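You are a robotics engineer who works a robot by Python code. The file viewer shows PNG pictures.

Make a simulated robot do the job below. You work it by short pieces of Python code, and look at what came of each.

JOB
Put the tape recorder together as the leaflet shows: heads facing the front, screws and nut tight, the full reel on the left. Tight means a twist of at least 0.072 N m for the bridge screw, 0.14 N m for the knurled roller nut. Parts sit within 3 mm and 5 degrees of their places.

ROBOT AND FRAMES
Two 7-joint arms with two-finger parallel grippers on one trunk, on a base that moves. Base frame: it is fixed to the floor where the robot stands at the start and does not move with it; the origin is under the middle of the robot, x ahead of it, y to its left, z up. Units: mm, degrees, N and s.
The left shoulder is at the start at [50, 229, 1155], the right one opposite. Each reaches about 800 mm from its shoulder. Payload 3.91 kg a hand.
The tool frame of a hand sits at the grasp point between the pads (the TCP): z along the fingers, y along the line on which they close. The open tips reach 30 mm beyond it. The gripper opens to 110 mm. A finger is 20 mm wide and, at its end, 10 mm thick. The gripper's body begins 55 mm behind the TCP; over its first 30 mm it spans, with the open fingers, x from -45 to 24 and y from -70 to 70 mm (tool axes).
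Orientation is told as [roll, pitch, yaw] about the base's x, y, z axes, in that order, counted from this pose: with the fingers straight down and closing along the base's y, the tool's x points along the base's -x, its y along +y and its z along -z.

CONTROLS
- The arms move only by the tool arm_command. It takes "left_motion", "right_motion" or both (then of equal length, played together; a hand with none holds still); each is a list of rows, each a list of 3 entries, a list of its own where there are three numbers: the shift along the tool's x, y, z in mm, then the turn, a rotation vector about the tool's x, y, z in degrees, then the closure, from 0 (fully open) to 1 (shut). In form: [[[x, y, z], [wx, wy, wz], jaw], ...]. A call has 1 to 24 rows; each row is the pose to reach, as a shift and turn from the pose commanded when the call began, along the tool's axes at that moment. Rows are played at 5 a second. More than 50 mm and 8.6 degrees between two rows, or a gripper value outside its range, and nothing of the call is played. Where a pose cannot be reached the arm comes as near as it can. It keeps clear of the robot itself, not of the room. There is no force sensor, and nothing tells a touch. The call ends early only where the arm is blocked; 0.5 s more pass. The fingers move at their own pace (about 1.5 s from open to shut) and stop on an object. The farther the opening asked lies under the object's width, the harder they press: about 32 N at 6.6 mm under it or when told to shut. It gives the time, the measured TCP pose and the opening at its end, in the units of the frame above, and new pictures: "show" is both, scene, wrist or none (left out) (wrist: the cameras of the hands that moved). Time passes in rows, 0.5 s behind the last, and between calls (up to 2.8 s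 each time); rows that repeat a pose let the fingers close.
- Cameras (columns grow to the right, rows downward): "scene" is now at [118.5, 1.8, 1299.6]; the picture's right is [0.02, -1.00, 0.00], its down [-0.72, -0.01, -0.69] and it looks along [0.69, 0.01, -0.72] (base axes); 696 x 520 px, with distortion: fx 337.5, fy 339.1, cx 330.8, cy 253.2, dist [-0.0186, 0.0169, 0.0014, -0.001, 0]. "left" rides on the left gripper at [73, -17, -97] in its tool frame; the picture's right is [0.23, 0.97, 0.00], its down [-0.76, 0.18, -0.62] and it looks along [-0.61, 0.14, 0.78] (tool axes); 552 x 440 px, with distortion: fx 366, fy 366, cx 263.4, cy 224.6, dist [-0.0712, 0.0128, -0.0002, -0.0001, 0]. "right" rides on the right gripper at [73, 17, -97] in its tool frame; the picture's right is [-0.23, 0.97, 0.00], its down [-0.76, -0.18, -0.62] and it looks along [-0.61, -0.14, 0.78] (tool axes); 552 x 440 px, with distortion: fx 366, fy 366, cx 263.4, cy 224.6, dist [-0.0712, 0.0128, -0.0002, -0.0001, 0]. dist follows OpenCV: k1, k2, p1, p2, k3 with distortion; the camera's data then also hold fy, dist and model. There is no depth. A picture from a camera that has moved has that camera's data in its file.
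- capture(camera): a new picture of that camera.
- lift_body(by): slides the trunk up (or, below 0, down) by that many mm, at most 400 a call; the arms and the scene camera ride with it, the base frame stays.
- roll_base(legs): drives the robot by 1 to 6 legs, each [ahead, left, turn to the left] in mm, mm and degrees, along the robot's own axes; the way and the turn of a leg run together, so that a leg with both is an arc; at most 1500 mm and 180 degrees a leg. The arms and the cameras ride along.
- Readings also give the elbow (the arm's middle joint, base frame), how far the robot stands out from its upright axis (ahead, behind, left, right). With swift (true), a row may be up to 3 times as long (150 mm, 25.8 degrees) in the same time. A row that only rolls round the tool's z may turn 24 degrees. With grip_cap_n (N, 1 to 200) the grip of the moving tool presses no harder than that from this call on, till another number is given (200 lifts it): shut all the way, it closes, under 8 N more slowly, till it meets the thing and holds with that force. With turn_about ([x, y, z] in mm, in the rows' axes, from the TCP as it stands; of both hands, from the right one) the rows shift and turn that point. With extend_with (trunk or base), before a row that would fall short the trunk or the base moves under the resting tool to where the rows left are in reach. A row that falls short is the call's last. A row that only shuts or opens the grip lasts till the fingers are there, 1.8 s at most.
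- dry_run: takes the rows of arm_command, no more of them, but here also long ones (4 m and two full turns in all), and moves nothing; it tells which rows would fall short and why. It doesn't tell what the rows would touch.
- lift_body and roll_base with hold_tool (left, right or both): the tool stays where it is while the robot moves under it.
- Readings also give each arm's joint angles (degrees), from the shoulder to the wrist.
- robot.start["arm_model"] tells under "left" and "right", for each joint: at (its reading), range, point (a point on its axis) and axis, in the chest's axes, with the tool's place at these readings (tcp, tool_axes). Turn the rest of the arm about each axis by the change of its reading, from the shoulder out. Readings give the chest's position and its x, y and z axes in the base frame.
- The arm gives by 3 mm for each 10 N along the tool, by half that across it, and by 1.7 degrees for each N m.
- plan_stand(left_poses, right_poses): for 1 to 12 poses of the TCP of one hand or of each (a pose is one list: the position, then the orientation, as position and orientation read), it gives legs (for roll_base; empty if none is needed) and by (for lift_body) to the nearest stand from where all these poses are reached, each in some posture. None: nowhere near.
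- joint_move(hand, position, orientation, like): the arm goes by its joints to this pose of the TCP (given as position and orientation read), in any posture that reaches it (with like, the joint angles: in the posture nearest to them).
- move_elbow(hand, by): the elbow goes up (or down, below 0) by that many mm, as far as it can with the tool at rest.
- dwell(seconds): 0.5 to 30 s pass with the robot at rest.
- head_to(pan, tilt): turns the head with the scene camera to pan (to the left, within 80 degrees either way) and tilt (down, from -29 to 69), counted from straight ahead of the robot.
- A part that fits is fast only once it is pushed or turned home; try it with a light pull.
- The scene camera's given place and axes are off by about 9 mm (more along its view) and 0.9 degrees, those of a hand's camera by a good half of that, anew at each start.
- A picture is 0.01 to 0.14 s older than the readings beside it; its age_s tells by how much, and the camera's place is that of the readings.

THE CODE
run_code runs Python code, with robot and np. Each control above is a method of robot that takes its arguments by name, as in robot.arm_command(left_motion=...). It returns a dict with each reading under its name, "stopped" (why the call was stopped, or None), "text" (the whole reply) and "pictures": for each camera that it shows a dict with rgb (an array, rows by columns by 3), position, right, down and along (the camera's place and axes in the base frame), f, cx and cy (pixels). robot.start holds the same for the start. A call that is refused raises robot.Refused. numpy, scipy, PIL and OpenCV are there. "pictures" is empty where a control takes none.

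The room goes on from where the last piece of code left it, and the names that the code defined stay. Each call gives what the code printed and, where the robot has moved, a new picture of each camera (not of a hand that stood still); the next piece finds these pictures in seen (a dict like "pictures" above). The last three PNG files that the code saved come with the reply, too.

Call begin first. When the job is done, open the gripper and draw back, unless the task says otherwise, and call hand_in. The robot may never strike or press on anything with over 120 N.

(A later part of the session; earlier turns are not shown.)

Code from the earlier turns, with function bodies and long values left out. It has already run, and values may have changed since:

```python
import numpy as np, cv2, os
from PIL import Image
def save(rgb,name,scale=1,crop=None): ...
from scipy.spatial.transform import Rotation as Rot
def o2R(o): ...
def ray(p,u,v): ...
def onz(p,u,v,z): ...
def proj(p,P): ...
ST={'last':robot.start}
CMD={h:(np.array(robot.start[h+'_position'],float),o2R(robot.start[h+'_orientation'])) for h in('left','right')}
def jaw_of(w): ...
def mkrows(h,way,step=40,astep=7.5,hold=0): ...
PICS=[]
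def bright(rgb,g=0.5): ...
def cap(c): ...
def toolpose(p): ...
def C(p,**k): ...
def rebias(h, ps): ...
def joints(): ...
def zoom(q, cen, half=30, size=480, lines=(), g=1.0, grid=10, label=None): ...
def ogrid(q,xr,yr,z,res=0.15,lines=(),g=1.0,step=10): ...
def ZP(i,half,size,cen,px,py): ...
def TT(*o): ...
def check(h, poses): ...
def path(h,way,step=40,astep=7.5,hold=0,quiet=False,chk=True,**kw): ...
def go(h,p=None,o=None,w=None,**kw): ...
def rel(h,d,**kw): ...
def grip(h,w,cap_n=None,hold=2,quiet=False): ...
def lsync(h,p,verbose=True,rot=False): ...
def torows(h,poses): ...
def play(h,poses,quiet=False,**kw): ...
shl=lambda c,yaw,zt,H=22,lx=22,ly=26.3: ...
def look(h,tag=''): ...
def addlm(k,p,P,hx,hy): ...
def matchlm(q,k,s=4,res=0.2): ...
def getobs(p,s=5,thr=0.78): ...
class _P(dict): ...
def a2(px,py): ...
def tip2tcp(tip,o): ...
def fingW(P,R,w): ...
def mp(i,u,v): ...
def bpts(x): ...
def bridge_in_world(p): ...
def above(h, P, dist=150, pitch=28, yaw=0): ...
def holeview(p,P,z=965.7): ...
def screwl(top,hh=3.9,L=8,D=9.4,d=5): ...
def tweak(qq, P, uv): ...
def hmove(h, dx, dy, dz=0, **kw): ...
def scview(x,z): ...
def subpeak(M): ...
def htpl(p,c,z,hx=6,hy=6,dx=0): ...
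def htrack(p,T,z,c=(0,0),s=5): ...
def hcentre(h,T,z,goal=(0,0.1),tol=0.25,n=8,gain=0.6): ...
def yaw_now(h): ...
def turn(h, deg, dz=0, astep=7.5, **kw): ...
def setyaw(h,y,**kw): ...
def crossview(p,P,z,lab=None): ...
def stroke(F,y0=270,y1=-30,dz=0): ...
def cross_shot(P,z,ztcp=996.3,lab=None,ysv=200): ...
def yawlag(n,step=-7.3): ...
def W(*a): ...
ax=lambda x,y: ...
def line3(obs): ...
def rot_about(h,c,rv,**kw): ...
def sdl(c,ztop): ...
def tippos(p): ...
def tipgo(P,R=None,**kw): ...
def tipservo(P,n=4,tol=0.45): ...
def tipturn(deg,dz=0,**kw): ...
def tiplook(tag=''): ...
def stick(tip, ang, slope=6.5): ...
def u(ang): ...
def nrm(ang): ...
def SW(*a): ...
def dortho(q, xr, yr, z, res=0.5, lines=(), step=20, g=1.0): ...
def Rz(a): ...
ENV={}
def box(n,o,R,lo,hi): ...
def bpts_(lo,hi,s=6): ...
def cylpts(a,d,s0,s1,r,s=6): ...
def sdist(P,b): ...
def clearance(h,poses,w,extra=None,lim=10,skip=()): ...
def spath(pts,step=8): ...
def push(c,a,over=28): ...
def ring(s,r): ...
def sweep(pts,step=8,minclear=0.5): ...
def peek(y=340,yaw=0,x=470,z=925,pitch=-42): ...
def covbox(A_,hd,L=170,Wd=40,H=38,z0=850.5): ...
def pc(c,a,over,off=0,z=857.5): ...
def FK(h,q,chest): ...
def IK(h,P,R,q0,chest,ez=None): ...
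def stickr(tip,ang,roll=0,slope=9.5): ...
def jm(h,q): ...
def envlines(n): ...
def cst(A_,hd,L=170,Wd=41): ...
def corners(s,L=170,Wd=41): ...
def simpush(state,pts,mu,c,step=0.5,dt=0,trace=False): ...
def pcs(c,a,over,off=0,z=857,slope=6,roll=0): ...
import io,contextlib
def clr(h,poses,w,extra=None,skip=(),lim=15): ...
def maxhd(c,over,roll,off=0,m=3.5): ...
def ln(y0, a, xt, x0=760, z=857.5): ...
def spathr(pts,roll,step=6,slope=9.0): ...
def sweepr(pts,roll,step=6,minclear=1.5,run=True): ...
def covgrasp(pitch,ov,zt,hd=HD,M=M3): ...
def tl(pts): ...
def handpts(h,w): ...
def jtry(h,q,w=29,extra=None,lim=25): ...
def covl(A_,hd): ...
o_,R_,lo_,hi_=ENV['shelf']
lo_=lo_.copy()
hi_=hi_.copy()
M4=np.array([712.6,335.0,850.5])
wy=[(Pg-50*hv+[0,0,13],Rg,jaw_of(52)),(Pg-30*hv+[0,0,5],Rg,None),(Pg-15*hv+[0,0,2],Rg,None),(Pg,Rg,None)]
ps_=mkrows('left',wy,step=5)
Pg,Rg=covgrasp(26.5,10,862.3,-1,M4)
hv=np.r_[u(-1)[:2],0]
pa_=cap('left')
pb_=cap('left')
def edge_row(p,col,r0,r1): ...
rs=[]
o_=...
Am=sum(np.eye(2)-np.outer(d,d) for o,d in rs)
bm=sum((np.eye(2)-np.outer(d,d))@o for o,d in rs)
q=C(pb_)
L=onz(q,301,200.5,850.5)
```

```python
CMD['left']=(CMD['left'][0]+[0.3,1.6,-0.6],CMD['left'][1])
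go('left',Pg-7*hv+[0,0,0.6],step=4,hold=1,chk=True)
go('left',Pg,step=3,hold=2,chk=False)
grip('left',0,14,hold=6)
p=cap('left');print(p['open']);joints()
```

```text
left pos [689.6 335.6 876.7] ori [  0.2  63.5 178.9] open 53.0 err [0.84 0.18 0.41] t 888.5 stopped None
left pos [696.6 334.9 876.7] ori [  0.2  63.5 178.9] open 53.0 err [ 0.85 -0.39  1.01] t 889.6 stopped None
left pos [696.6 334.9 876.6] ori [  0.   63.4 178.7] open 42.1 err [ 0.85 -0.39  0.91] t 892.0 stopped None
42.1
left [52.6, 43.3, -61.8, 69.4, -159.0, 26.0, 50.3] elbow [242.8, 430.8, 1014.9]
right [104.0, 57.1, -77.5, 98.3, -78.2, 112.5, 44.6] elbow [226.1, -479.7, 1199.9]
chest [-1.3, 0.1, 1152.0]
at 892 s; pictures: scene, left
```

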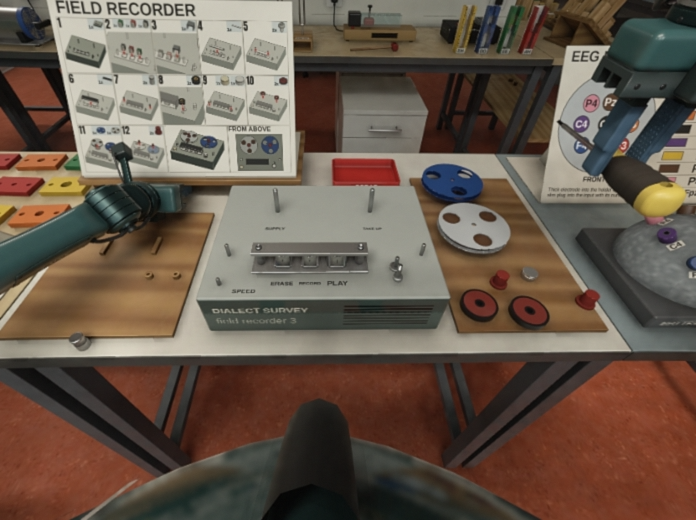

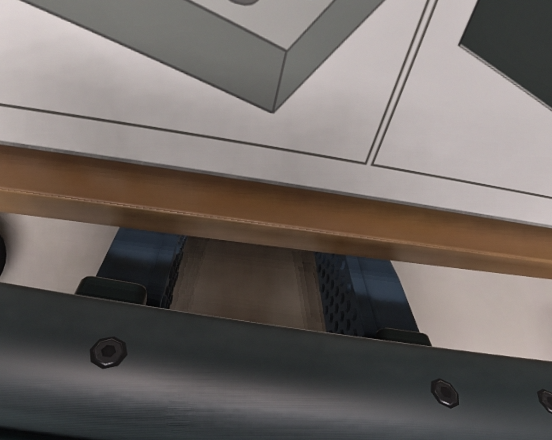

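```python
wy=[(Pg+[-12,1,1.0],None,None),(Pg+[-50,6,3.5],None,None)]
ps_=mkrows('left',wy,step=5);clearance('left',ps_,42,lim=6)
path('left',wy,step=5,hold=2);joints()
p=cap('left');save(bright(p['rgb'],0.5),'a.png',2)
```

```text
clearance (mm, step of 11): [(('finger', 'table'), (3.2, 0)), (('body', 'matL'), (3.6, 0)), (('finger', 'shelf'), (3.8, 0)), (('body', 'railR'), (4.2, 10))]
left pos [646.8 341.3 878. ] ori [  0.   63.4 178.7] open 42.1 err [ 1.05  0.01 -1.19] t 894.7 stopped None
left [43.0, 50.6, -54.3, 84.1, -163.6, 30.9, 53.4] elbow [202.4, 455.8, 1008.5]
right [104.0, 57.1, -77.5, 98.3, -78.2, 112.5, 44.6] elbow [226.1, -479.7, 1199.9]
chest [-1.1, 0.0, 1152.0]
at 895 s; pictures: scene, left, a.png
```

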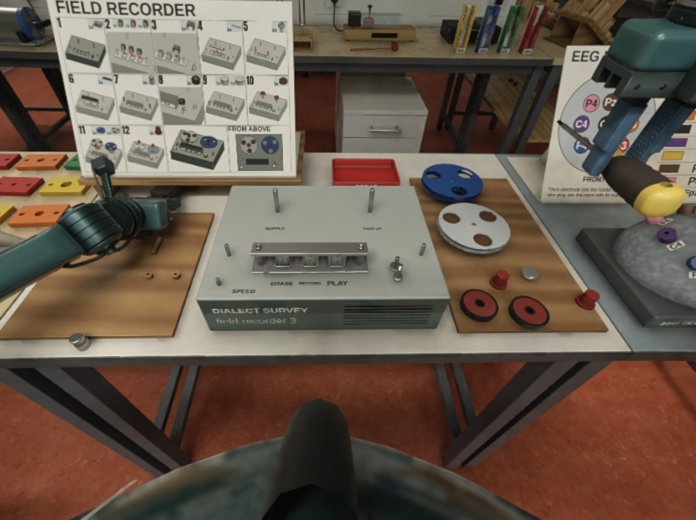

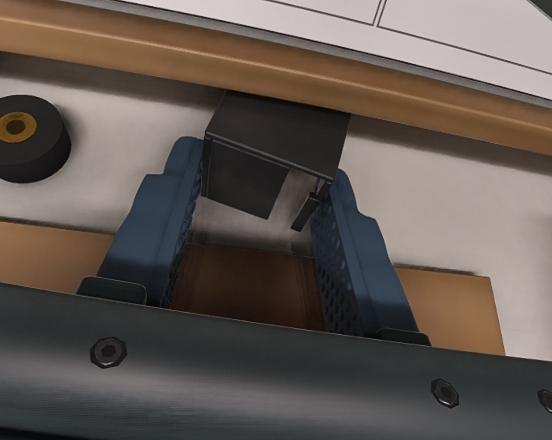

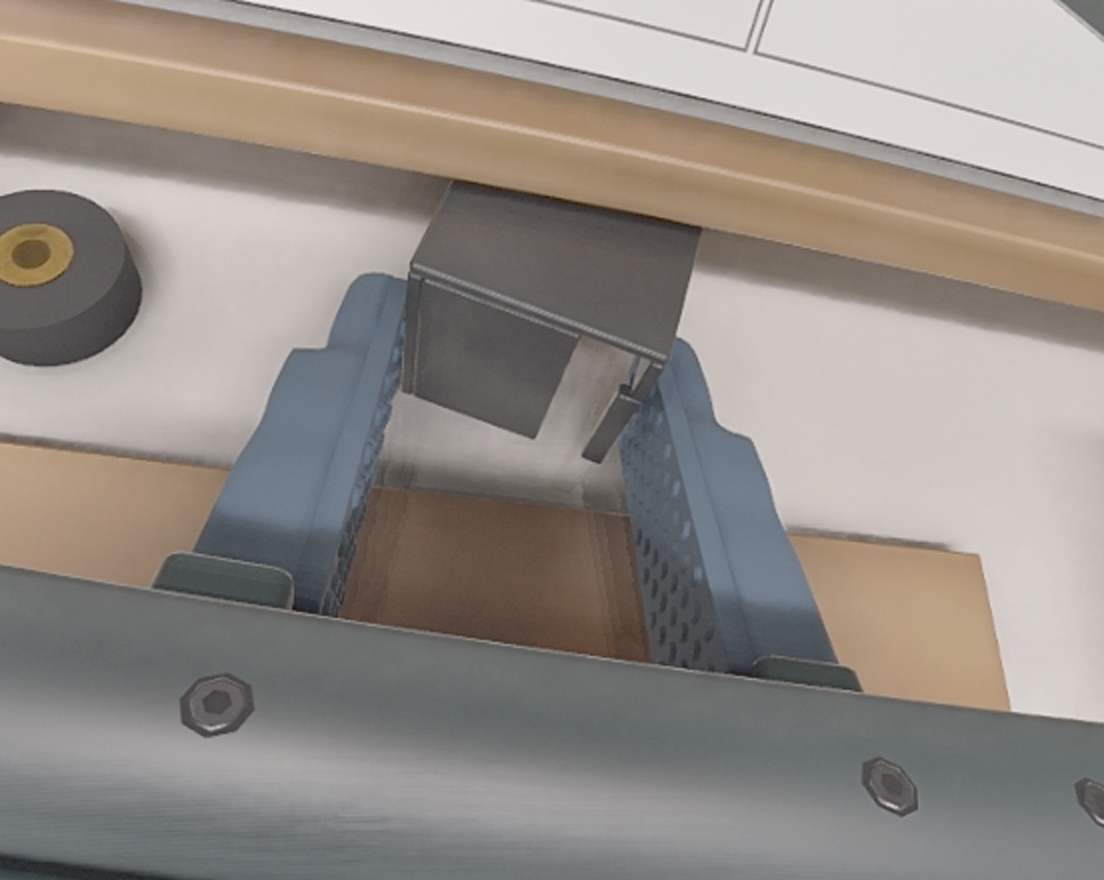

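```python
rel('left',[0,0,-2.0],step=2,hold=1,chk=False,quiet=True)
grip('left',60,hold=2,quiet=True)
P0_=CMD['left'][0].copy()
path('left',[(P0_+[-15,0,12],None,None),([632,346,925],[0,42,167],None)],step=15,hold=2)
p1=cap('left');joints()
go('left',[615,375,940],[0,42,160],hold=2,quiet=True);p2=cap('left')
ims=[zoom(C(k),[665,340,872],half=80,size=720,g=0.45) for k in (p1,p2)];Image.fromarray(np.hstack(ims)).save('a.png')
```

```text
left pos [632.9 346.3 924.3] ori [ -0.3  41.9 166.6] open 60.1 err [ 0.9  0.3 -0.7] t 898.3 stopped None
left [63.2, 55.1, -65.3, 81.0, -113.8, 48.5, 12.8] elbow [224.1, 472.5, 1070.4]
right [104.0, 57.1, -77.5, 98.3, -78.2, 112.5, 44.6] elbow [226.1, -479.7, 1199.9]
chest [-1.3, 0.1, 1152.0]
at 899 s; pictures: scene, left, a.png
```

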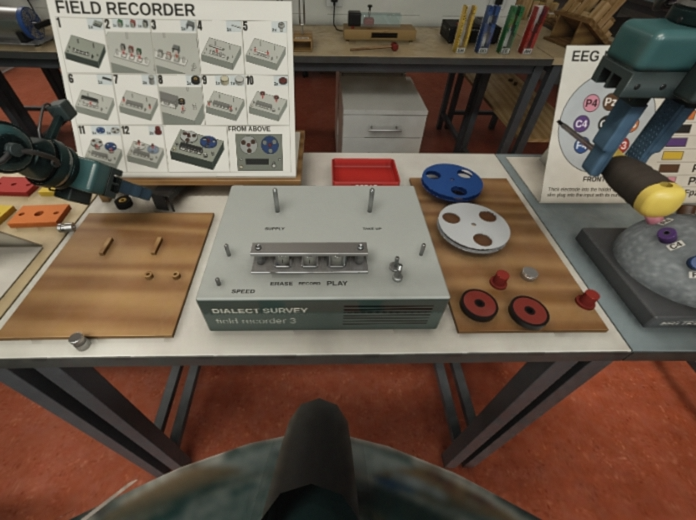

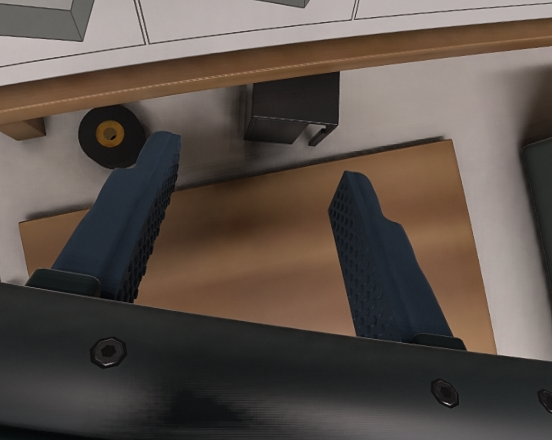

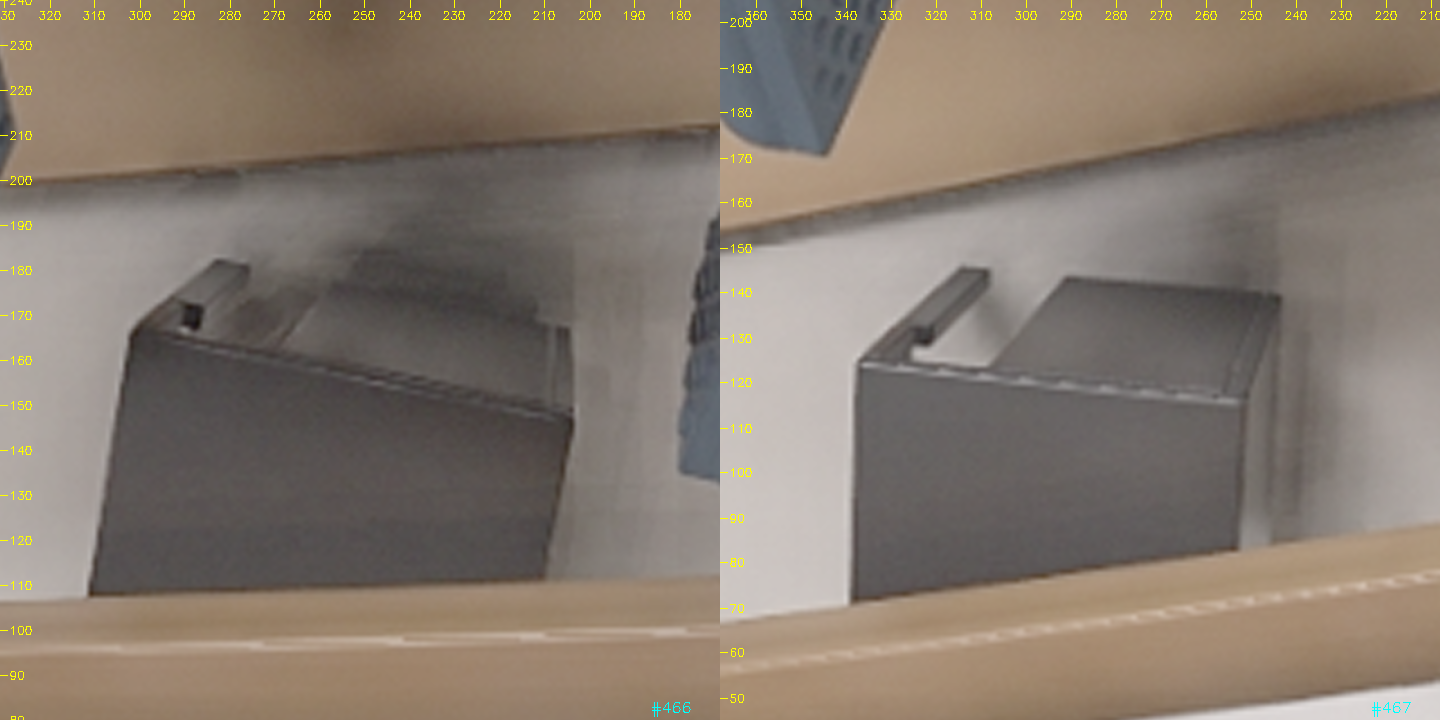

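```python
cen=[665,340,872]
Z=lambda i,x,y:ZP(i,80,720,cen,x,y)
tD=TT(Z(466,132,333),Z(467,860,363));tA=TT(Z(466,573,418),Z(467,1243,402));bA=TT(Z(466,570,328),Z(467,1281,296));bD=TT(Z(466,217,259),Z(467,963,267))
zt_=(tD[2]+tA[2])/2
for i,a,b in ((466,(132,333),(88,596)),(466,(573,418),(546,578)),(467,(860,363),(850,603)),(467,(1243,402),(1239,549))):
    p_,q_=onz(*Z(i,*a),zt_),onz(*Z(i,*b),zt_);print(np.round(p_,1),round(np.degrees(np.arctan2(*(q_-p_)[1::-1])),1))
print('width',np.linalg.norm((tA-tD)[:2]),'end normal',np.degrees(np.arctan2(*(tA-tD)[1::-1]))-90,'height',tA[2]-bA[2],tD[2]-bD[2])
print([onz(*Z(i,*a),850.5).round(1) for i,a in ((466,(570,328)),(467,(1281,296)),(466,(217,259)),(467,(963,267)))])
```

```text
[657.78 320.54 888.72] [0.3, 0.3]
[666.01 361.74 891.87] [0.17, 0.17]
[665.94 361.83 852.53] [0.13, 0.13]
[656.84 321.26 851.68] [0.18, 0.18]
[657.7 321.1 890.3] -13.3
[666.6 361.8 890.3] -11.7
[657.1 321.1 890.3] -13.8
[666.4 361.4 890.3] -11.6
width 42.01850686427474 end normal -11.295976035211595 height 39.33632437609003 37.04561002497212
[array([666.5, 361.9, 850.5]), array([666.3, 361.5, 850.5]), array([657.2, 321.1, 850.5]), array([656.9, 320.8, 850.5])]
at 899 s; pictures: none, as the robot has not moved
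```

```python
M5=np.array([661.85,341.35,850.5]);HD=-12.5
best=[]
for ov in (22,26,30):
    print(ov,clr('left',[(*covgrasp(48,ov,867,HD,M5),0)],56,lim=12))
Pg,Rg=covgrasp(48,26,867,HD,M5)
covloc=bpts_([0,-21,0],[170,21,38.5],5)   # cover frame: origin at the near end's bottom centre
def covpose(N_,hd,th): return np.array(N_,float),Rot.from_euler('ZY',[hd,th],degrees=True).as_matrix()
c0=covpose(M5,HD,0);Tcov=(c0[1].T@(Pg-c0[0]),c0[1].T@Rg)
COVP={'cover':((c0[0]+covloc@c0[1].T)-Pg)@Rg}
def handfor(c): return c[0]+c[1]@Tcov[0],c[1]@Tcov[1]
xs_=[661.85,655,645,620,590,560,530,510,490];ths=[0,2.3,2.75,3.3,4.1,5.5,8,11,12];hds=np.interp(xs_,[530,662],[-2,HD]);ys_=np.interp(xs_,[530,662],[356,341.35]);lf=[0,0.8,1,1,1,1,1,1,1.5]
wy=[]
for x_,y_,h_,t_,l_ in zip(xs_,ys_,hds,ths,lf):
    c_=covpose([x_,y_,850.5+l_+170*np.sin(np.radians(t_))],h_,t_);wy.append((*handfor(c_),None))
    with contextlib.redirect_stdout(io.StringIO()): r_=clearance('left',[wy[-1]],42,COVP,lim=8)
    print(x_,np.round(wy[-1][0]),{k:v[0] for k,v in r_.items()})
print(check('left',mkrows('left',[(Pg-30*Rg[:,2],Rg,None)]+wy)))
```

```text
22 (1.2, ('finger', 'shelf'))
26 (-2.0, ('finger', 'shelf'))
30 (-3.5, ('finger', 'shelf'))
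661.85 [668. 340. 889.] {('finger', 'shelf'): -0.9, ('cover', 'table'): 0.0}
655 [662. 341. 897.] {('finger', 'shelf'): -1.5, ('cover', 'table'): 0.8, ('cover', 'shelf'): 3.2, ('cover', 'matL'): 5.6}
645 [653. 342. 898.] {('finger', 'shelf'): 6.3, ('cover', 'table'): 1.0, ('cover', 'shelf'): 2.3, ('cover', 'matL'): 2.0}
620 [628. 345. 900.] {('cover', 'table'): 1.0, ('cover', 'shelf'): 2.4, ('cover', 'matL'): 2.2}
590 [599. 348. 902.] {('cover', 'table'): 1.0, ('cover', 'shelf'): 3.0, ('cover', 'matL'): 2.1}
560 [570. 352. 906.] {('cover', 'table'): 1.0, ('cover', 'shelf'): 3.9, ('cover', 'matL'): 2.0}
530 [541. 356. 913.] {('cover', 'table'): 1.0, ('cover', 'shelf'): 5.9, ('cover', 'matL'): 1.6}
510 [523. 356. 921.] {('cover', 'table'): 1.0, ('cover', 'matL'): 0.6}
490 [504. 356. 924.] {('cover', 'table'): 1.5, ('cover', 'matL'): -2.5}
(True, 'every row is in reach')
at 899 s; pictures: scene
```

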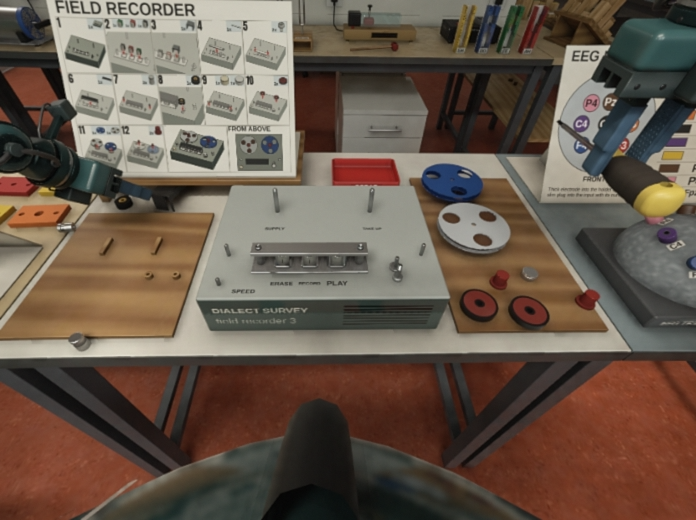

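```python
Pg,Rg=covgrasp(44,19,866.5,HD,M5)
c0=covpose(M5,HD,0);Tcov=(c0[1].T@(Pg-c0[0]),c0[1].T@Rg)
COVP={'cover':((c0[0]+covloc@c0[1].T)-Pg)@Rg}
xs_=[661.85,656,650,640,620,590,560,530,510,495,470];ths=[0,1.2,2.6,2.85,3.3,4.1,5.2,6,5.5,4.5,2];hds=np.interp(xs_,[530,662],[-2,HD]);ys_=np.interp(xs_,[530,662],[356,341.35]);lf=[0,0.8,1,1,1,1.2,2,4.5,6.8,11,20]
wy=[]
for x_,y_,h_,t_,l_ in zip(xs_,ys_,hds,ths,lf):
    c_=covpose([x_,y_,850.5+l_+170*np.sin(np.radians(t_))],h_,t_);wy.append((*handfor(c_),None))
    with contextlib.redirect_stdout(io.StringIO()): r_=clearance('left',[wy[-1]],42,COVP,lim=8)
    print(x_,np.round(wy[-1][0]),{k:v[0] for k,v in r_.items()})
appr=[(Pg-45*Rg[:,2]+[-6,0,0],Rg,jaw_of(55)),(Pg-20*Rg[:,2]+[-3,0,0],Rg,None),(Pg,Rg,None)]
clearance('left',mkrows('left',appr,step=5),55,lim=8)
print(check('left',mkrows('left',appr+wy)))
```

```text
661.85 [659. 342. 887.] {('finger', 'shelf'): 5.7, ('cover', 'table'): 0.0}
656 [654. 342. 892.] {('finger', 'shelf'): 7.2, ('cover', 'table'): 0.8, ('cover', 'shelf'): 6.1, ('cover', 'matL'): 6.5}
650 [649. 343. 896.] {('cover', 'table'): 1.0, ('cover', 'shelf'): 2.5, ('cover', 'matL'): 1.8}
640 [639. 344. 897.] {('cover', 'table'): 1.0, ('cover', 'shelf'): 2.3, ('cover', 'matL'): 2.0}
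620 [620. 346. 898.] {('cover', 'table'): 1.0, ('cover', 'shelf'): 2.4, ('cover', 'matL'): 2.2}
590 [590. 349. 901.] {('cover', 'table'): 1.2, ('cover', 'shelf'): 2.8, ('cover', 'matL'): 2.3}
560 [561. 353. 905.] {('cover', 'table'): 2.0, ('cover', 'shelf'): 3.2, ('cover', 'matL'): 2.6}
530 [531. 356. 910.] {('cover', 'table'): 4.5, ('cover', 'shelf'): 3.1, ('cover', 'matL'): 3.1}
510 [511. 356. 911.] {('cover', 'table'): 6.8, ('cover', 'shelf'): 2.9, ('cover', 'matL'): 3.1}
495 [495. 356. 912.] {('cover', 'matL'): 5.5}
470 [469. 356. 913.] {}
clearance (mm, step of 18): [(('finger', 'shelf'), (4.4, 17))]
(True, 'every row is in reach')
at 899 s; pictures: scene
```

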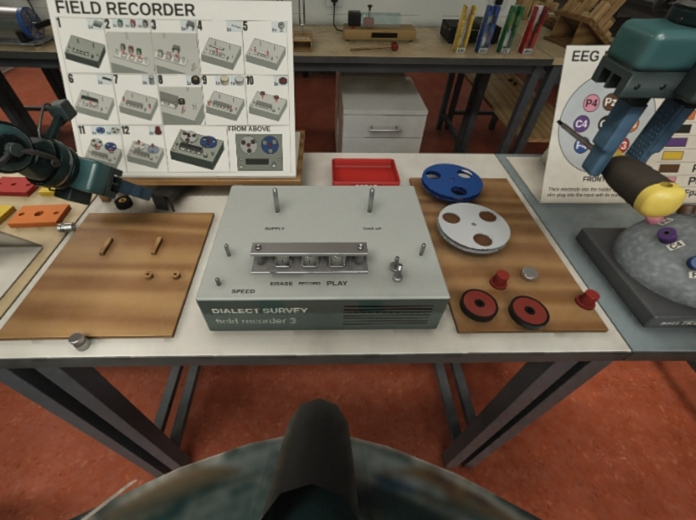

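```python
rebias('left',[p1,p2])
path('left',appr[:2],step=12,hold=1,quiet=True);path('left',appr[2:],step=5,hold=2)
grip('left',0,28,hold=5)
pA=cap('left');print(pA['open']);assert 38<pA['open']<44
path('left',wy[1:5],step=4,hold=2)
pB=cap('left');Image.fromarray(np.hstack([bright(pA['rgb'],0.5),bright(pB['rgb'],0.5)])).save('a.png')
```

```text
rebias [ 0.7  -0.21 -0.23] [ 0.2   0.13 -0.17]
left pos [659.8 340.9 887.4] ori [  0.5  46.2 168.1] open 0.2 err [ 0.47 -1.01  0.06] t 902.7 stopped None
left pos [659.6 341.2 887.4] ori [  0.5  46.2 168.1] open 0.2 err [ 0.27 -0.71  0.06] t 904.0 stopped None
0.2
Traceback (most recent call last):
  File "code169", line 4, in <module>
    pA=cap('left');print(pA['open']);assert 38<pA['open']<44
                                            ^^^^^^^^^^^^^^^^
AssertionError
at 904 s; pictures: scene, left
```

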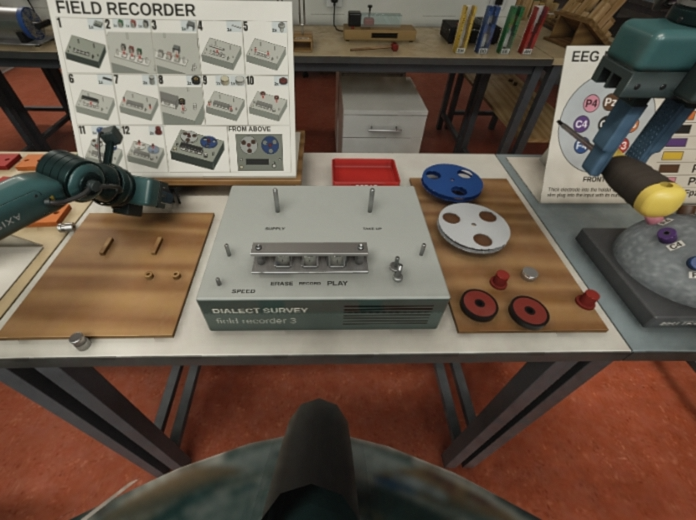

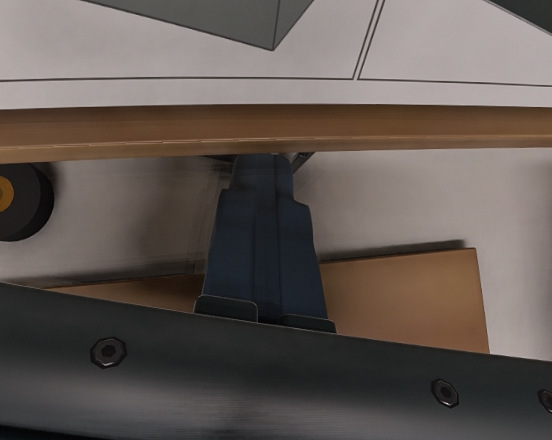

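```python
path('left',[(Pg-25*Rg[:,2]+[-12,0,0],Rg,None)],step=8,quiet=True)
grip('left',56,hold=2,quiet=True)
go('left',[630,345,905],[0,56,167],hold=2)
p1=cap('left')
im=zoom(C(p1),[690,335,865],half=80,size=720,g=0.45);Image.fromarray(im).save('a.png')
```

```text
left pos [630.3 343.5 905.3] ori [  0.3  56.4 167. ] open 55.6 err [ 0.3 -1.5  0.3] t 907.9 stopped None
at 908 s; pictures: scene, left, a.png
```

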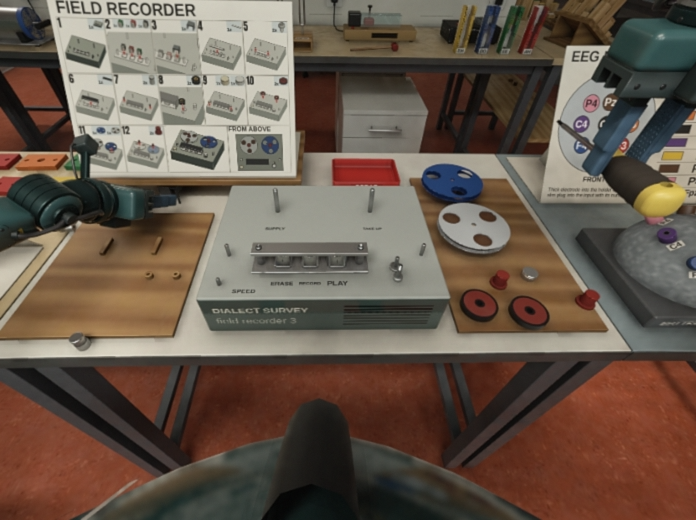

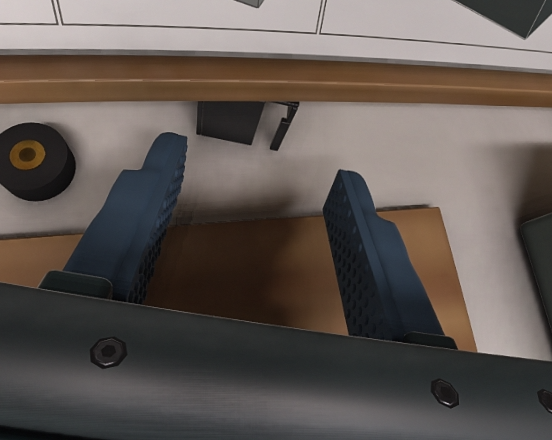

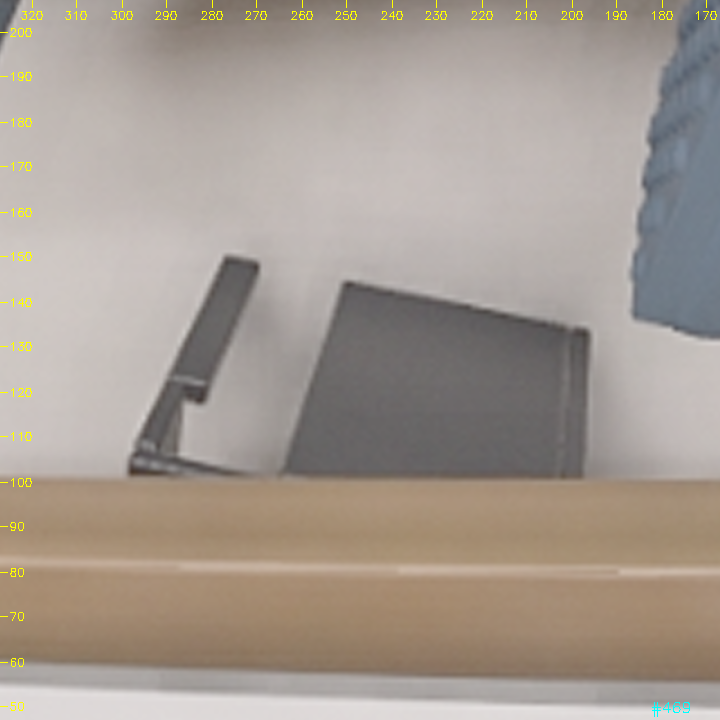

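```python
cen=[690,335,865];Z=lambda i,x,y:ZP(i,80,720,cen,x,y)
A6=onz(*Z(p1['id'],589,330),850.5);D6=onz(*Z(p1['id'],225,256),850.5);M6=(A6+D6)/2;hd6=np.degrees(np.arctan2(*(A6-D6)[1::-1]))-90;print(A6,D6,hd6)
best=[]
for pitch in (28,30,32,34):
    for ov in (14,18,22):
        c_=clr('left',[(*covgrasp(pitch,ov,864,-8,M6),0)],55,lim=10);print(pitch,ov,c_)
Pg,Rg=covgrasp(31,15,864,-8,M6);hv=np.r_[u(-8)[:2],0]
appr=[(Pg-40*hv+[0,0,14],Rg,55),(Pg-18*hv+[0,0,4],Rg,None),(Pg,Rg,None)]
c_=clr('left',mkrows('left',[(a,b,None) for a,b,c in appr],step=5),55,lim=10);print(c_);assert c_[0]>2.5
path('left',appr[:2],step=10,hold=1);assert ST['last']['left_opening']>52
path('left',appr[2:],step=5,hold=2)
grip('left',0,14,hold=6);assert 38<ST['last']['left_opening']<45
dx=658-M6[0]
path('left',[(Pg+[dx,4,1.5],None,None)],step=5,hold=1)
rel('left',[0,0,-1.5],step=2,hold=1,chk=False,quiet=True)
grip('left',58,hold=2,quiet=True)
P0_=CMD['left'][0].copy()
path('left',[(P0_+[-15,0,12],None,None),([628,346,922],[0,46,167],None)],step=15,hold=2)
p1=cap('left')
im=zoom(C(p1),[660,340,872],half=80,size=720,g=0.45);Image.fromarray(im).save('a.png')
```

```text
[694.83 358.67 850.5 ] [685.66 317.52 850.5 ] -12.564161127690014
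28 14 (4.7, ('finger', 'table'))
28 18 (3.7, ('finger', 'shelf'))
28 22 (2.1, ('finger', 'shelf'))
30 14 (3.6, ('finger', 'shelf'))
30 18 (2.0, ('finger', 'shelf'))
30 22 (0.7, ('finger', 'shelf'))
32 14 (2.0, ('finger', 'shelf'))
32 18 (0.7, ('finger', 'shelf'))
32 22 (-0.6, ('finger', 'shelf'))
34 14 (0.8, ('finger', 'shelf'))
34 18 (-0.6, ('finger', 'shelf'))
34 22 (-1.9, ('finger', 'shelf'))
(2.5, ('finger', 'shelf'))
Traceback (most recent call last):
  File "code171", line 9, in <module>
    c_=clr('left',mkrows('left',[(a,b,None) for a,b,c in appr],step=5),55,lim=10);print(c_);assert c_[0]>2.5
                                                                                                   ^^^^^^^^^
AssertionError
at 908 s; pictures: none, as the robot has not moved
```

```python
Pg,Rg=covgrasp(29.5,14,863.5,-8,M6);hv=np.r_[u(-8)[:2],0]
appr=[(Pg-40*hv+[0,0,14],Rg,55),(Pg-18*hv+[0,0,4],Rg,None),(Pg,Rg,None)]
c_=clr('left',mkrows('left',[(a,b,None) for a,b,c in appr],step=5),55,lim=10);print(c_);assert c_[0]>2.5
dx=658-M6[0];print(clr('left',[(Pg+[dx,4,0],Rg,0)],42))
path('left',appr[:2],step=10,hold=1);assert ST['last']['left_opening']>52
path('left',appr[2:],step=5,hold=2)
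grip('left',0,14,hold=6);assert 38<ST['last']['left_opening']<45
path('left',[(Pg+[dx,4,1.5],None,None)],step=5,hold=1)
rel('left',[0,0,-1.5],step=2,hold=1,chk=False,quiet=True)
grip('left',58,hold=2,quiet=True)
P0_=CMD['left'][0].copy()
path('left',[(P0_+[-15,0,12],None,None),([628,346,922],[0,46,167],None)],step=15,hold=2)
p1=cap('left')
im=zoom(C(p1),[660,340,872],half=80,size=720,g=0.45);Image.fromarray(im).save('a.png')
```

```text
(4.3, ('finger', 'table'))
(4.3, ('body', 'railR'))
left pos [661.4 341.2 882. ] ori [  0.3  60.8 172.1] open 55.6 err [ 0.97 -1.08 -0.27] t 909.5 stopped None
left pos [680.  338.7 878.3] ori [  0.4  60.8 172.2] open 55.6 err [ 1.75 -1.08  0.03] t 910.8 stopped None
left pos [680.  338.9 878.1] ori [  0.4  60.8 172.2] open 42.1 err [ 1.75 -0.88 -0.17] t 913.2 stopped None
left pos [646.5 343.3 880. ] ori [  0.4  60.7 172.2] open 42.1 err [ 0.49 -0.48  0.23] t 914.9 stopped None
left pos [628.8 346.3 921.2] ori [ -0.1  46.2 166.7] open 57.7 err [ 0.8  0.3 -0.8] t 917.9 stopped None
at 918 s; pictures: scene, left, a.png
```

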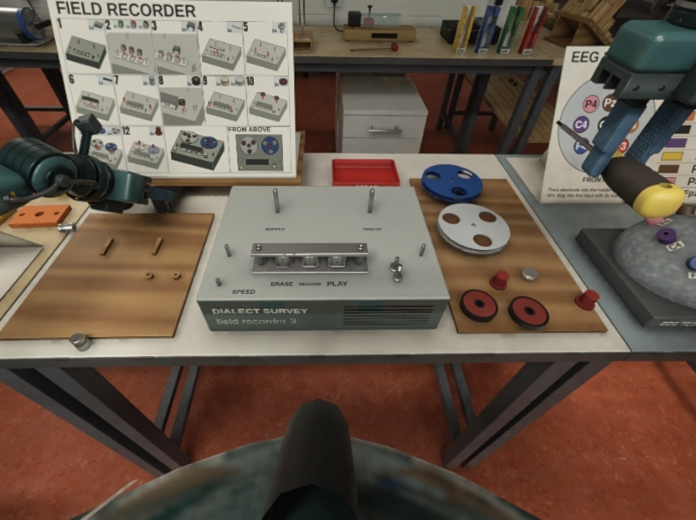

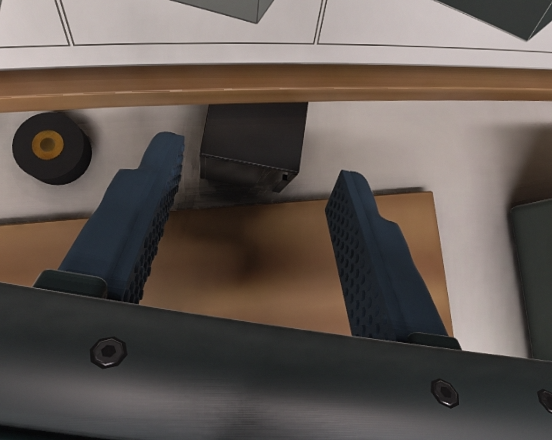

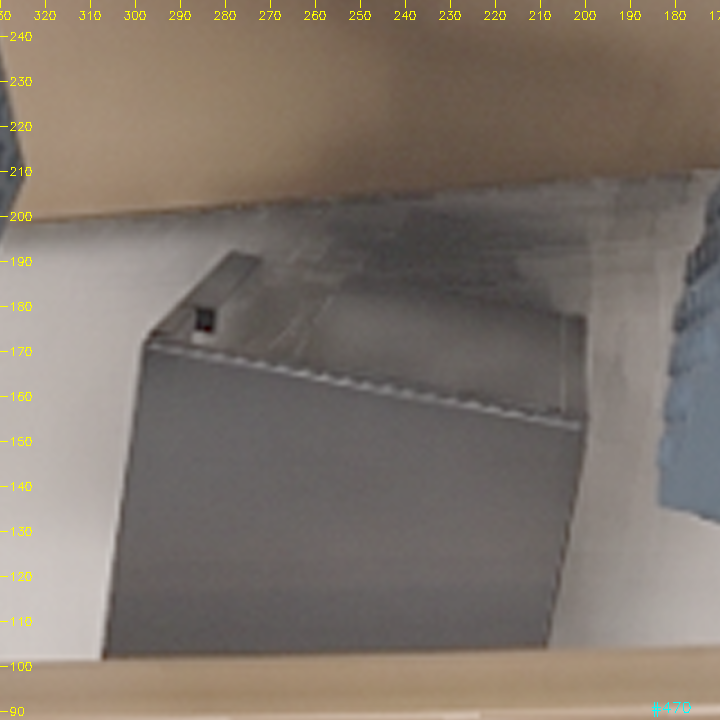

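```python
cen=[660,340,872];Z=lambda i,x,y:ZP(i,80,720,cen,x,y)
A6=onz(*Z(p1['id'],586,316),850.5);D6=onz(*Z(p1['id'],232,250),850.5);M5=(A6+D6)/2;HD=np.degrees(np.arctan2(*(A6-D6)[1::-1]))-90;print(A6,D6,HD)
print(onz(*Z(p1['id'],586,425),889),onz(*Z(p1['id'],145,343),889),onz(*Z(p1['id'],547,647),889),onz(*Z(p1['id'],103,658),889))
HD=-11.5
Pg,Rg=covgrasp(44,22,866.5,HD,M5)
c0=covpose(M5,HD,0);Tcov=(c0[1].T@(Pg-c0[0]),c0[1].T@Rg)
COVP={'cover':((c0[0]+covloc@c0[1].T)-Pg)@Rg}
x0_=M5[0]
xs_=[x0_,x0_-2,x0_-6,640,620,590,560,530,510,495,470];ths=[0,1.4,2.65,2.85,3.3,4.1,5.2,6,5.5,4.5,2];hds=np.interp(xs_,[530,x0_],[-2,HD]);ys_=np.interp(xs_,[530,x0_],[356,M5[1]]);lf=[0,0.8,1,1,1,1.2,2,4.5,6.8,11,20]
wy=[]
for x_,y_,h_,t_,l_ in zip(xs_,ys_,hds,ths,lf):
    c_=covpose([x_,y_,850.5+l_+170*np.sin(np.radians(t_))],h_,t_);wy.append((*handfor(c_),None))
print([clr('left',[w_],42,COVP,skip=('table',)) for w_ in wy[:4]])
appr=[(Pg-45*Rg[:,2]+[-6,0,0],Rg,None),(Pg-20*Rg[:,2]+[-3,0,0],Rg,None),(Pg,Rg,None)]
c_=clr('left',mkrows('left',appr,step=5),58,lim=10);print(c_);assert c_[0]>2.5
path('left',appr[:2],step=12,hold=1,quiet=True);assert ST['last']['left_opening']>52
path('left',appr[2:],step=5,hold=2)
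grip('left',0,28,hold=5)
pA=cap('left');assert 38<pA['open']<44
path('left',wy[1:5],step=4,hold=2)
pB=cap('left');Image.fromarray(np.hstack([bright(pA['rgb'],0.5),bright(pB['rgb'],0.5)])).save('a.png')
```

```text
[661.48 362.93 850.5 ] [652.4 322.3 850.5] -12.597805686137605
[661.9  362.69 889.  ] [653.19 321.85 889.  ] [683.42 358.18 889.  ] [684.93 314.9  889.  ]
[(7.5, ('finger', 'shelf')), (5.5, ('cover', 'shelf')), (2.3, ('cover', 'shelf')), (2.1, ('cover', 'matL'))]
(6.3, ('finger', 'shelf'))
left pos [656.6 342.  887.3] ori [ -0.2  46.2 168.2] open 57.7 err [-0.75 -0.53 -0.04] t 920.7 stopped None
left pos [656.8 342.  887.3] ori [ -0.2  46.3 168.2] open 42.3 err [-0.55 -0.53 -0.04] t 922.6 stopped None
left pos [623.7 345.4 897.2] ori [  0.1  42.9 171.1] open 42.3 err [ 1.19 -0.73 -0.84] t 925.5 stopped None
at 926 s; pictures: scene, left, a.png
```

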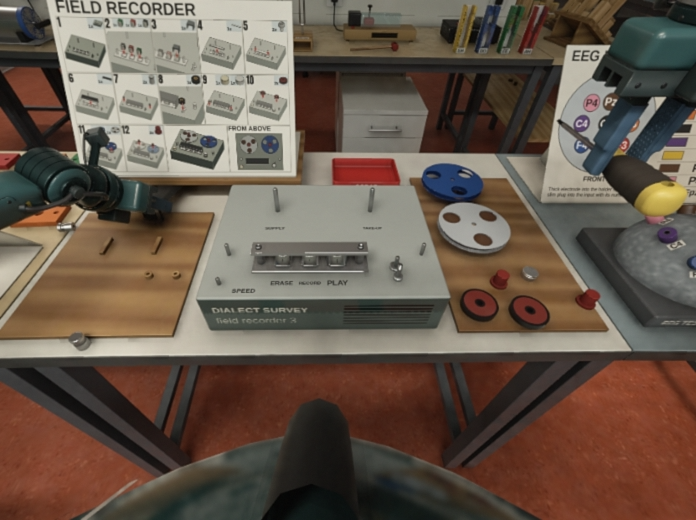

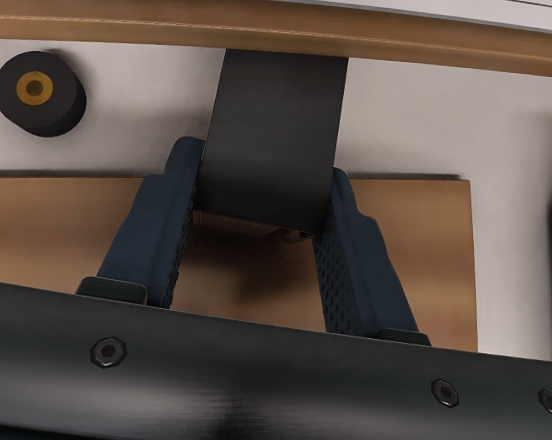

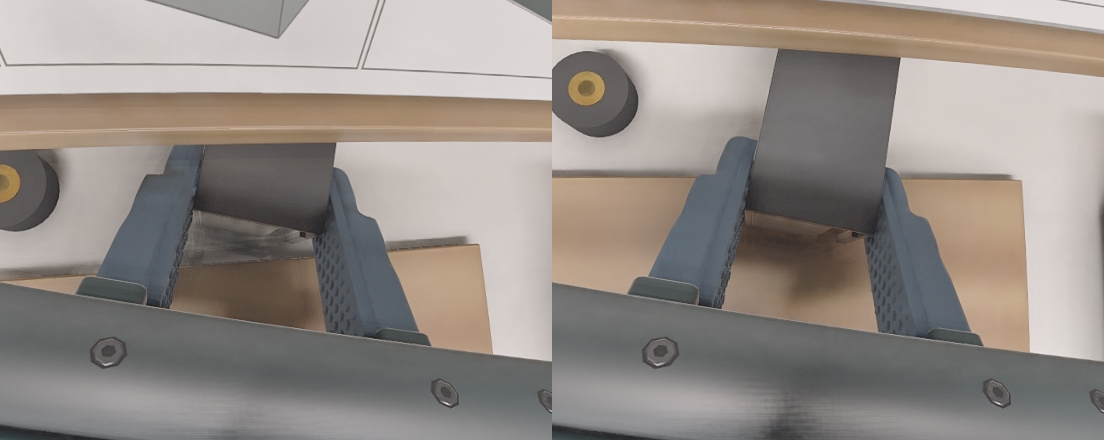

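```python
path('left',wy[5:8],step=6,hold=1);pA=cap('left')
path('left',wy[8:10],step=4,hold=1);pB=cap('left')
Image.fromarray(np.hstack([bright(pA['rgb'],0.5),bright(pB['rgb'],0.5)])).save('a.png');joints()
```

```text
left pos [533.  355.  909.3] ori [  0.2  40.1 178.4] open 42.3 err [-1.27 -0.85 -0.06] t 929.0 stopped None
left pos [498.1 354.1 911.7] ori [  0.2  41.6 178.1] open 42.3 err [-0.21 -1.78  0.17] t 931.3 stopped None
left [50.9, 76.2, -64.6, 115.2, -133.7, 50.6, 48.9] elbow [125.1, 527.5, 1096.9]
right [104.1, 57.1, -77.5, 98.2, -78.1, 112.6, 44.6] elbow [227.3, -477.9, 1198.6]
chest [-0.3, -1.1, 1149.3]
at 931 s; pictures: scene, left, a.png
```

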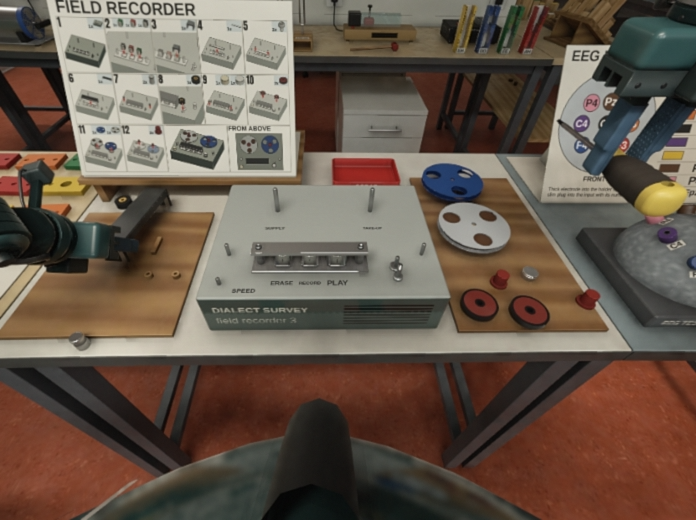

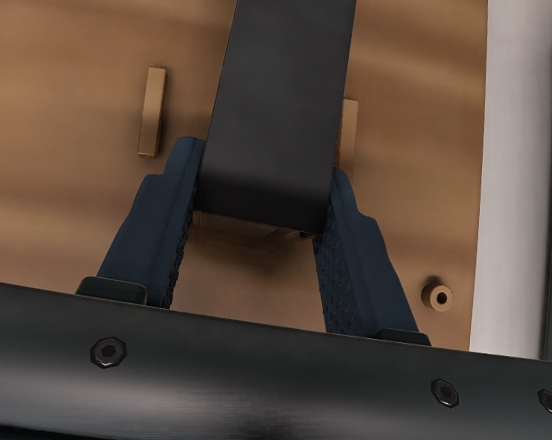

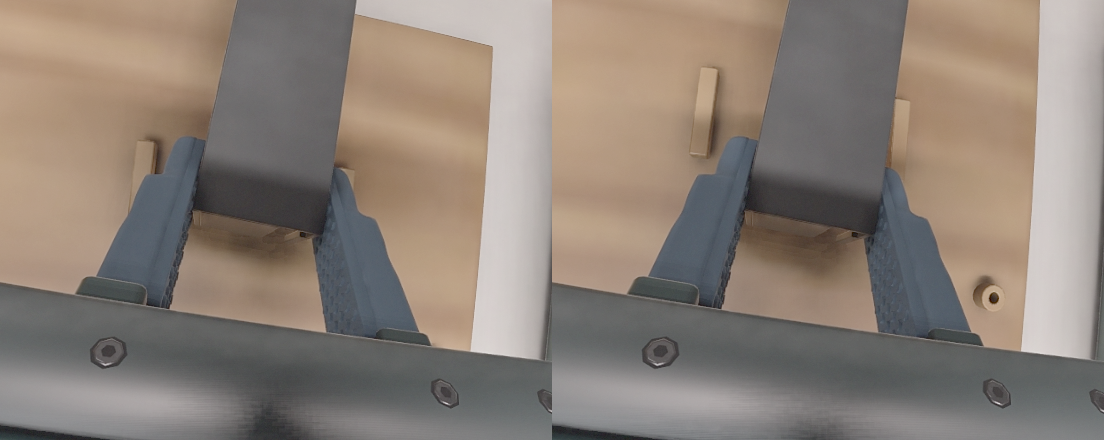

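```python
wy2=[wy[10],(*handfor(covpose([456,358,868],2,0)),None),(*handfor(covpose([456,358,861],2,0)),None),(*handfor(covpose([456,358,858.3],2,0)),None)]
clearance('left',mkrows('left',wy2,step=5),42,COVP,lim=10)
path('left',wy2[:3],step=8,hold=1);path('left',wy2[3:],step=2,hold=2)
grip('left',60,hold=2,quiet=True)
P0_,Rn=CMD['left'];go('left',P0_-50*Rn[:,2],step=15,quiet=True)
go('left',[480,360,1010],[0,10,182],hold=1,quiet=True)
go('left',[535,360,985],[0,0,182],hold=2);p1=cap('left');joints()
im=ogrid(C(p1),(430,650),(300,420),896,res=0.25,g=0.5);Image.fromarray(im).save('a.png')
```

```text
clearance (mm, step of 13): [(('cover', 'matL'), (0.7, 12)), (('cover', 'table'), (7.8, 12)), (('finger', 'matL'), (9.5, 12))]
left pos [455.8 357.5 898.5] ori [   0.6   46.2 -177.8] open 42.3 err [-0.62 -0.51  0.66] t 933.6 stopped None
left pos [456.5 358.6 895.5] ori [   0.5   46.2 -177.7] open 42.3 err [0.08 0.59 0.36] t 934.5 stopped None
left pos [534.7 359.8 984.2] ori [   0.4    0.1 -178.1] open 59.8 err [-0.3 -0.2 -0.8] t 939.5 stopped None
left [74.6, 49.6, -60.3, 76.5, -104.0, 104.5, 24.5] elbow [261.0, 451.9, 1103.6]
right [104.0, 57.2, -77.5, 98.3, -78.2, 112.5, 44.6] elbow [228.8, -480.4, 1200.6]
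chest [-0.1, 0.4, 1150.8]
at 939 s; pictures: scene, left, a.png
```

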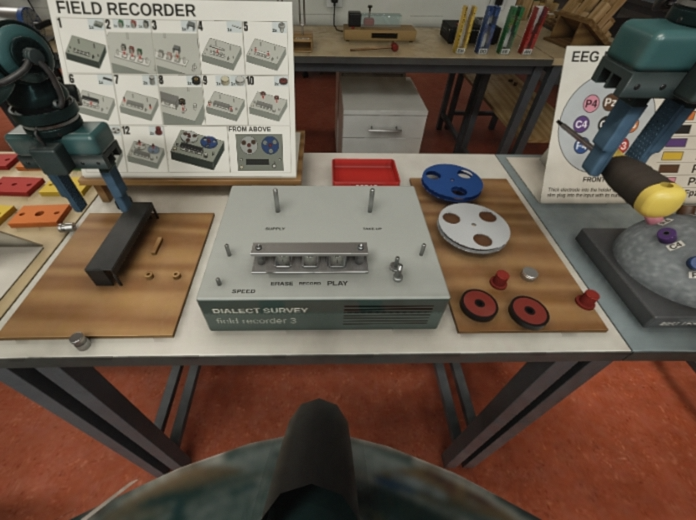

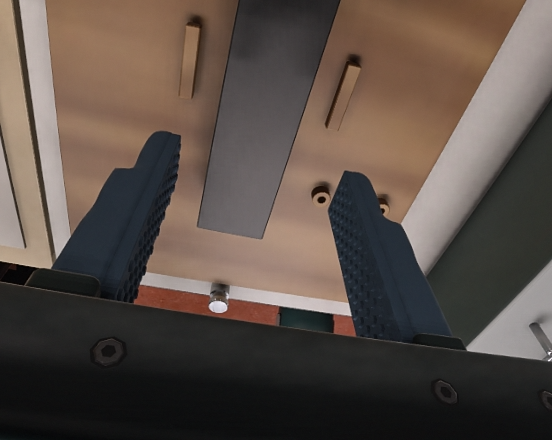

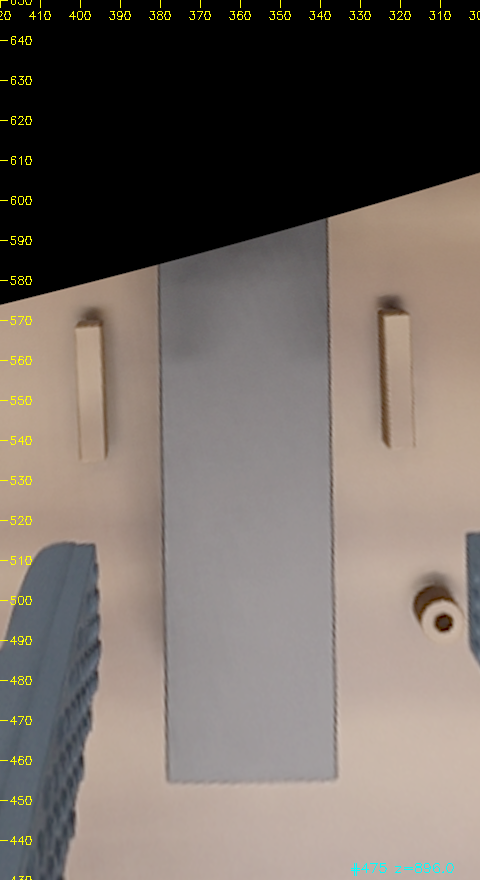

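```python
go('left',[600,360,1000],[0,15,182],hold=2,quiet=True);p2=cap('left')
im=ogrid(C(p2),(430,650),(300,420),896,res=0.25,g=0.5)
# look into the open side, from the right
Pv,ov=None,None
go('left',[540,340,990],[0,0,182],quiet=True)
Rv=o2R([0,-25,92]);Pv=np.array([540,365,975.])
ps_=mkrows('left',[(None,o2R([0,0,92]),None),(Pv,Rv,None)]);print(clr('left',ps_,60,lim=30))
path('left',[(None,[0,0,92],100),(Pv,Rv,None)],hold=2);p3=cap('left')
Image.fromarray(im).save('a.png');save(bright(p3['rgb'][::-1,::-1],0.4),'b.png',2)
```

```text
(30, None)
left pos [540.7 364.4 975.5] ori [ -0.4 -25.   92.1] open 99.9 err [ 0.7 -0.6  0.5] t 943.6 stopped None
at 944 s; pictures: scene, left, a.png, b.png
```

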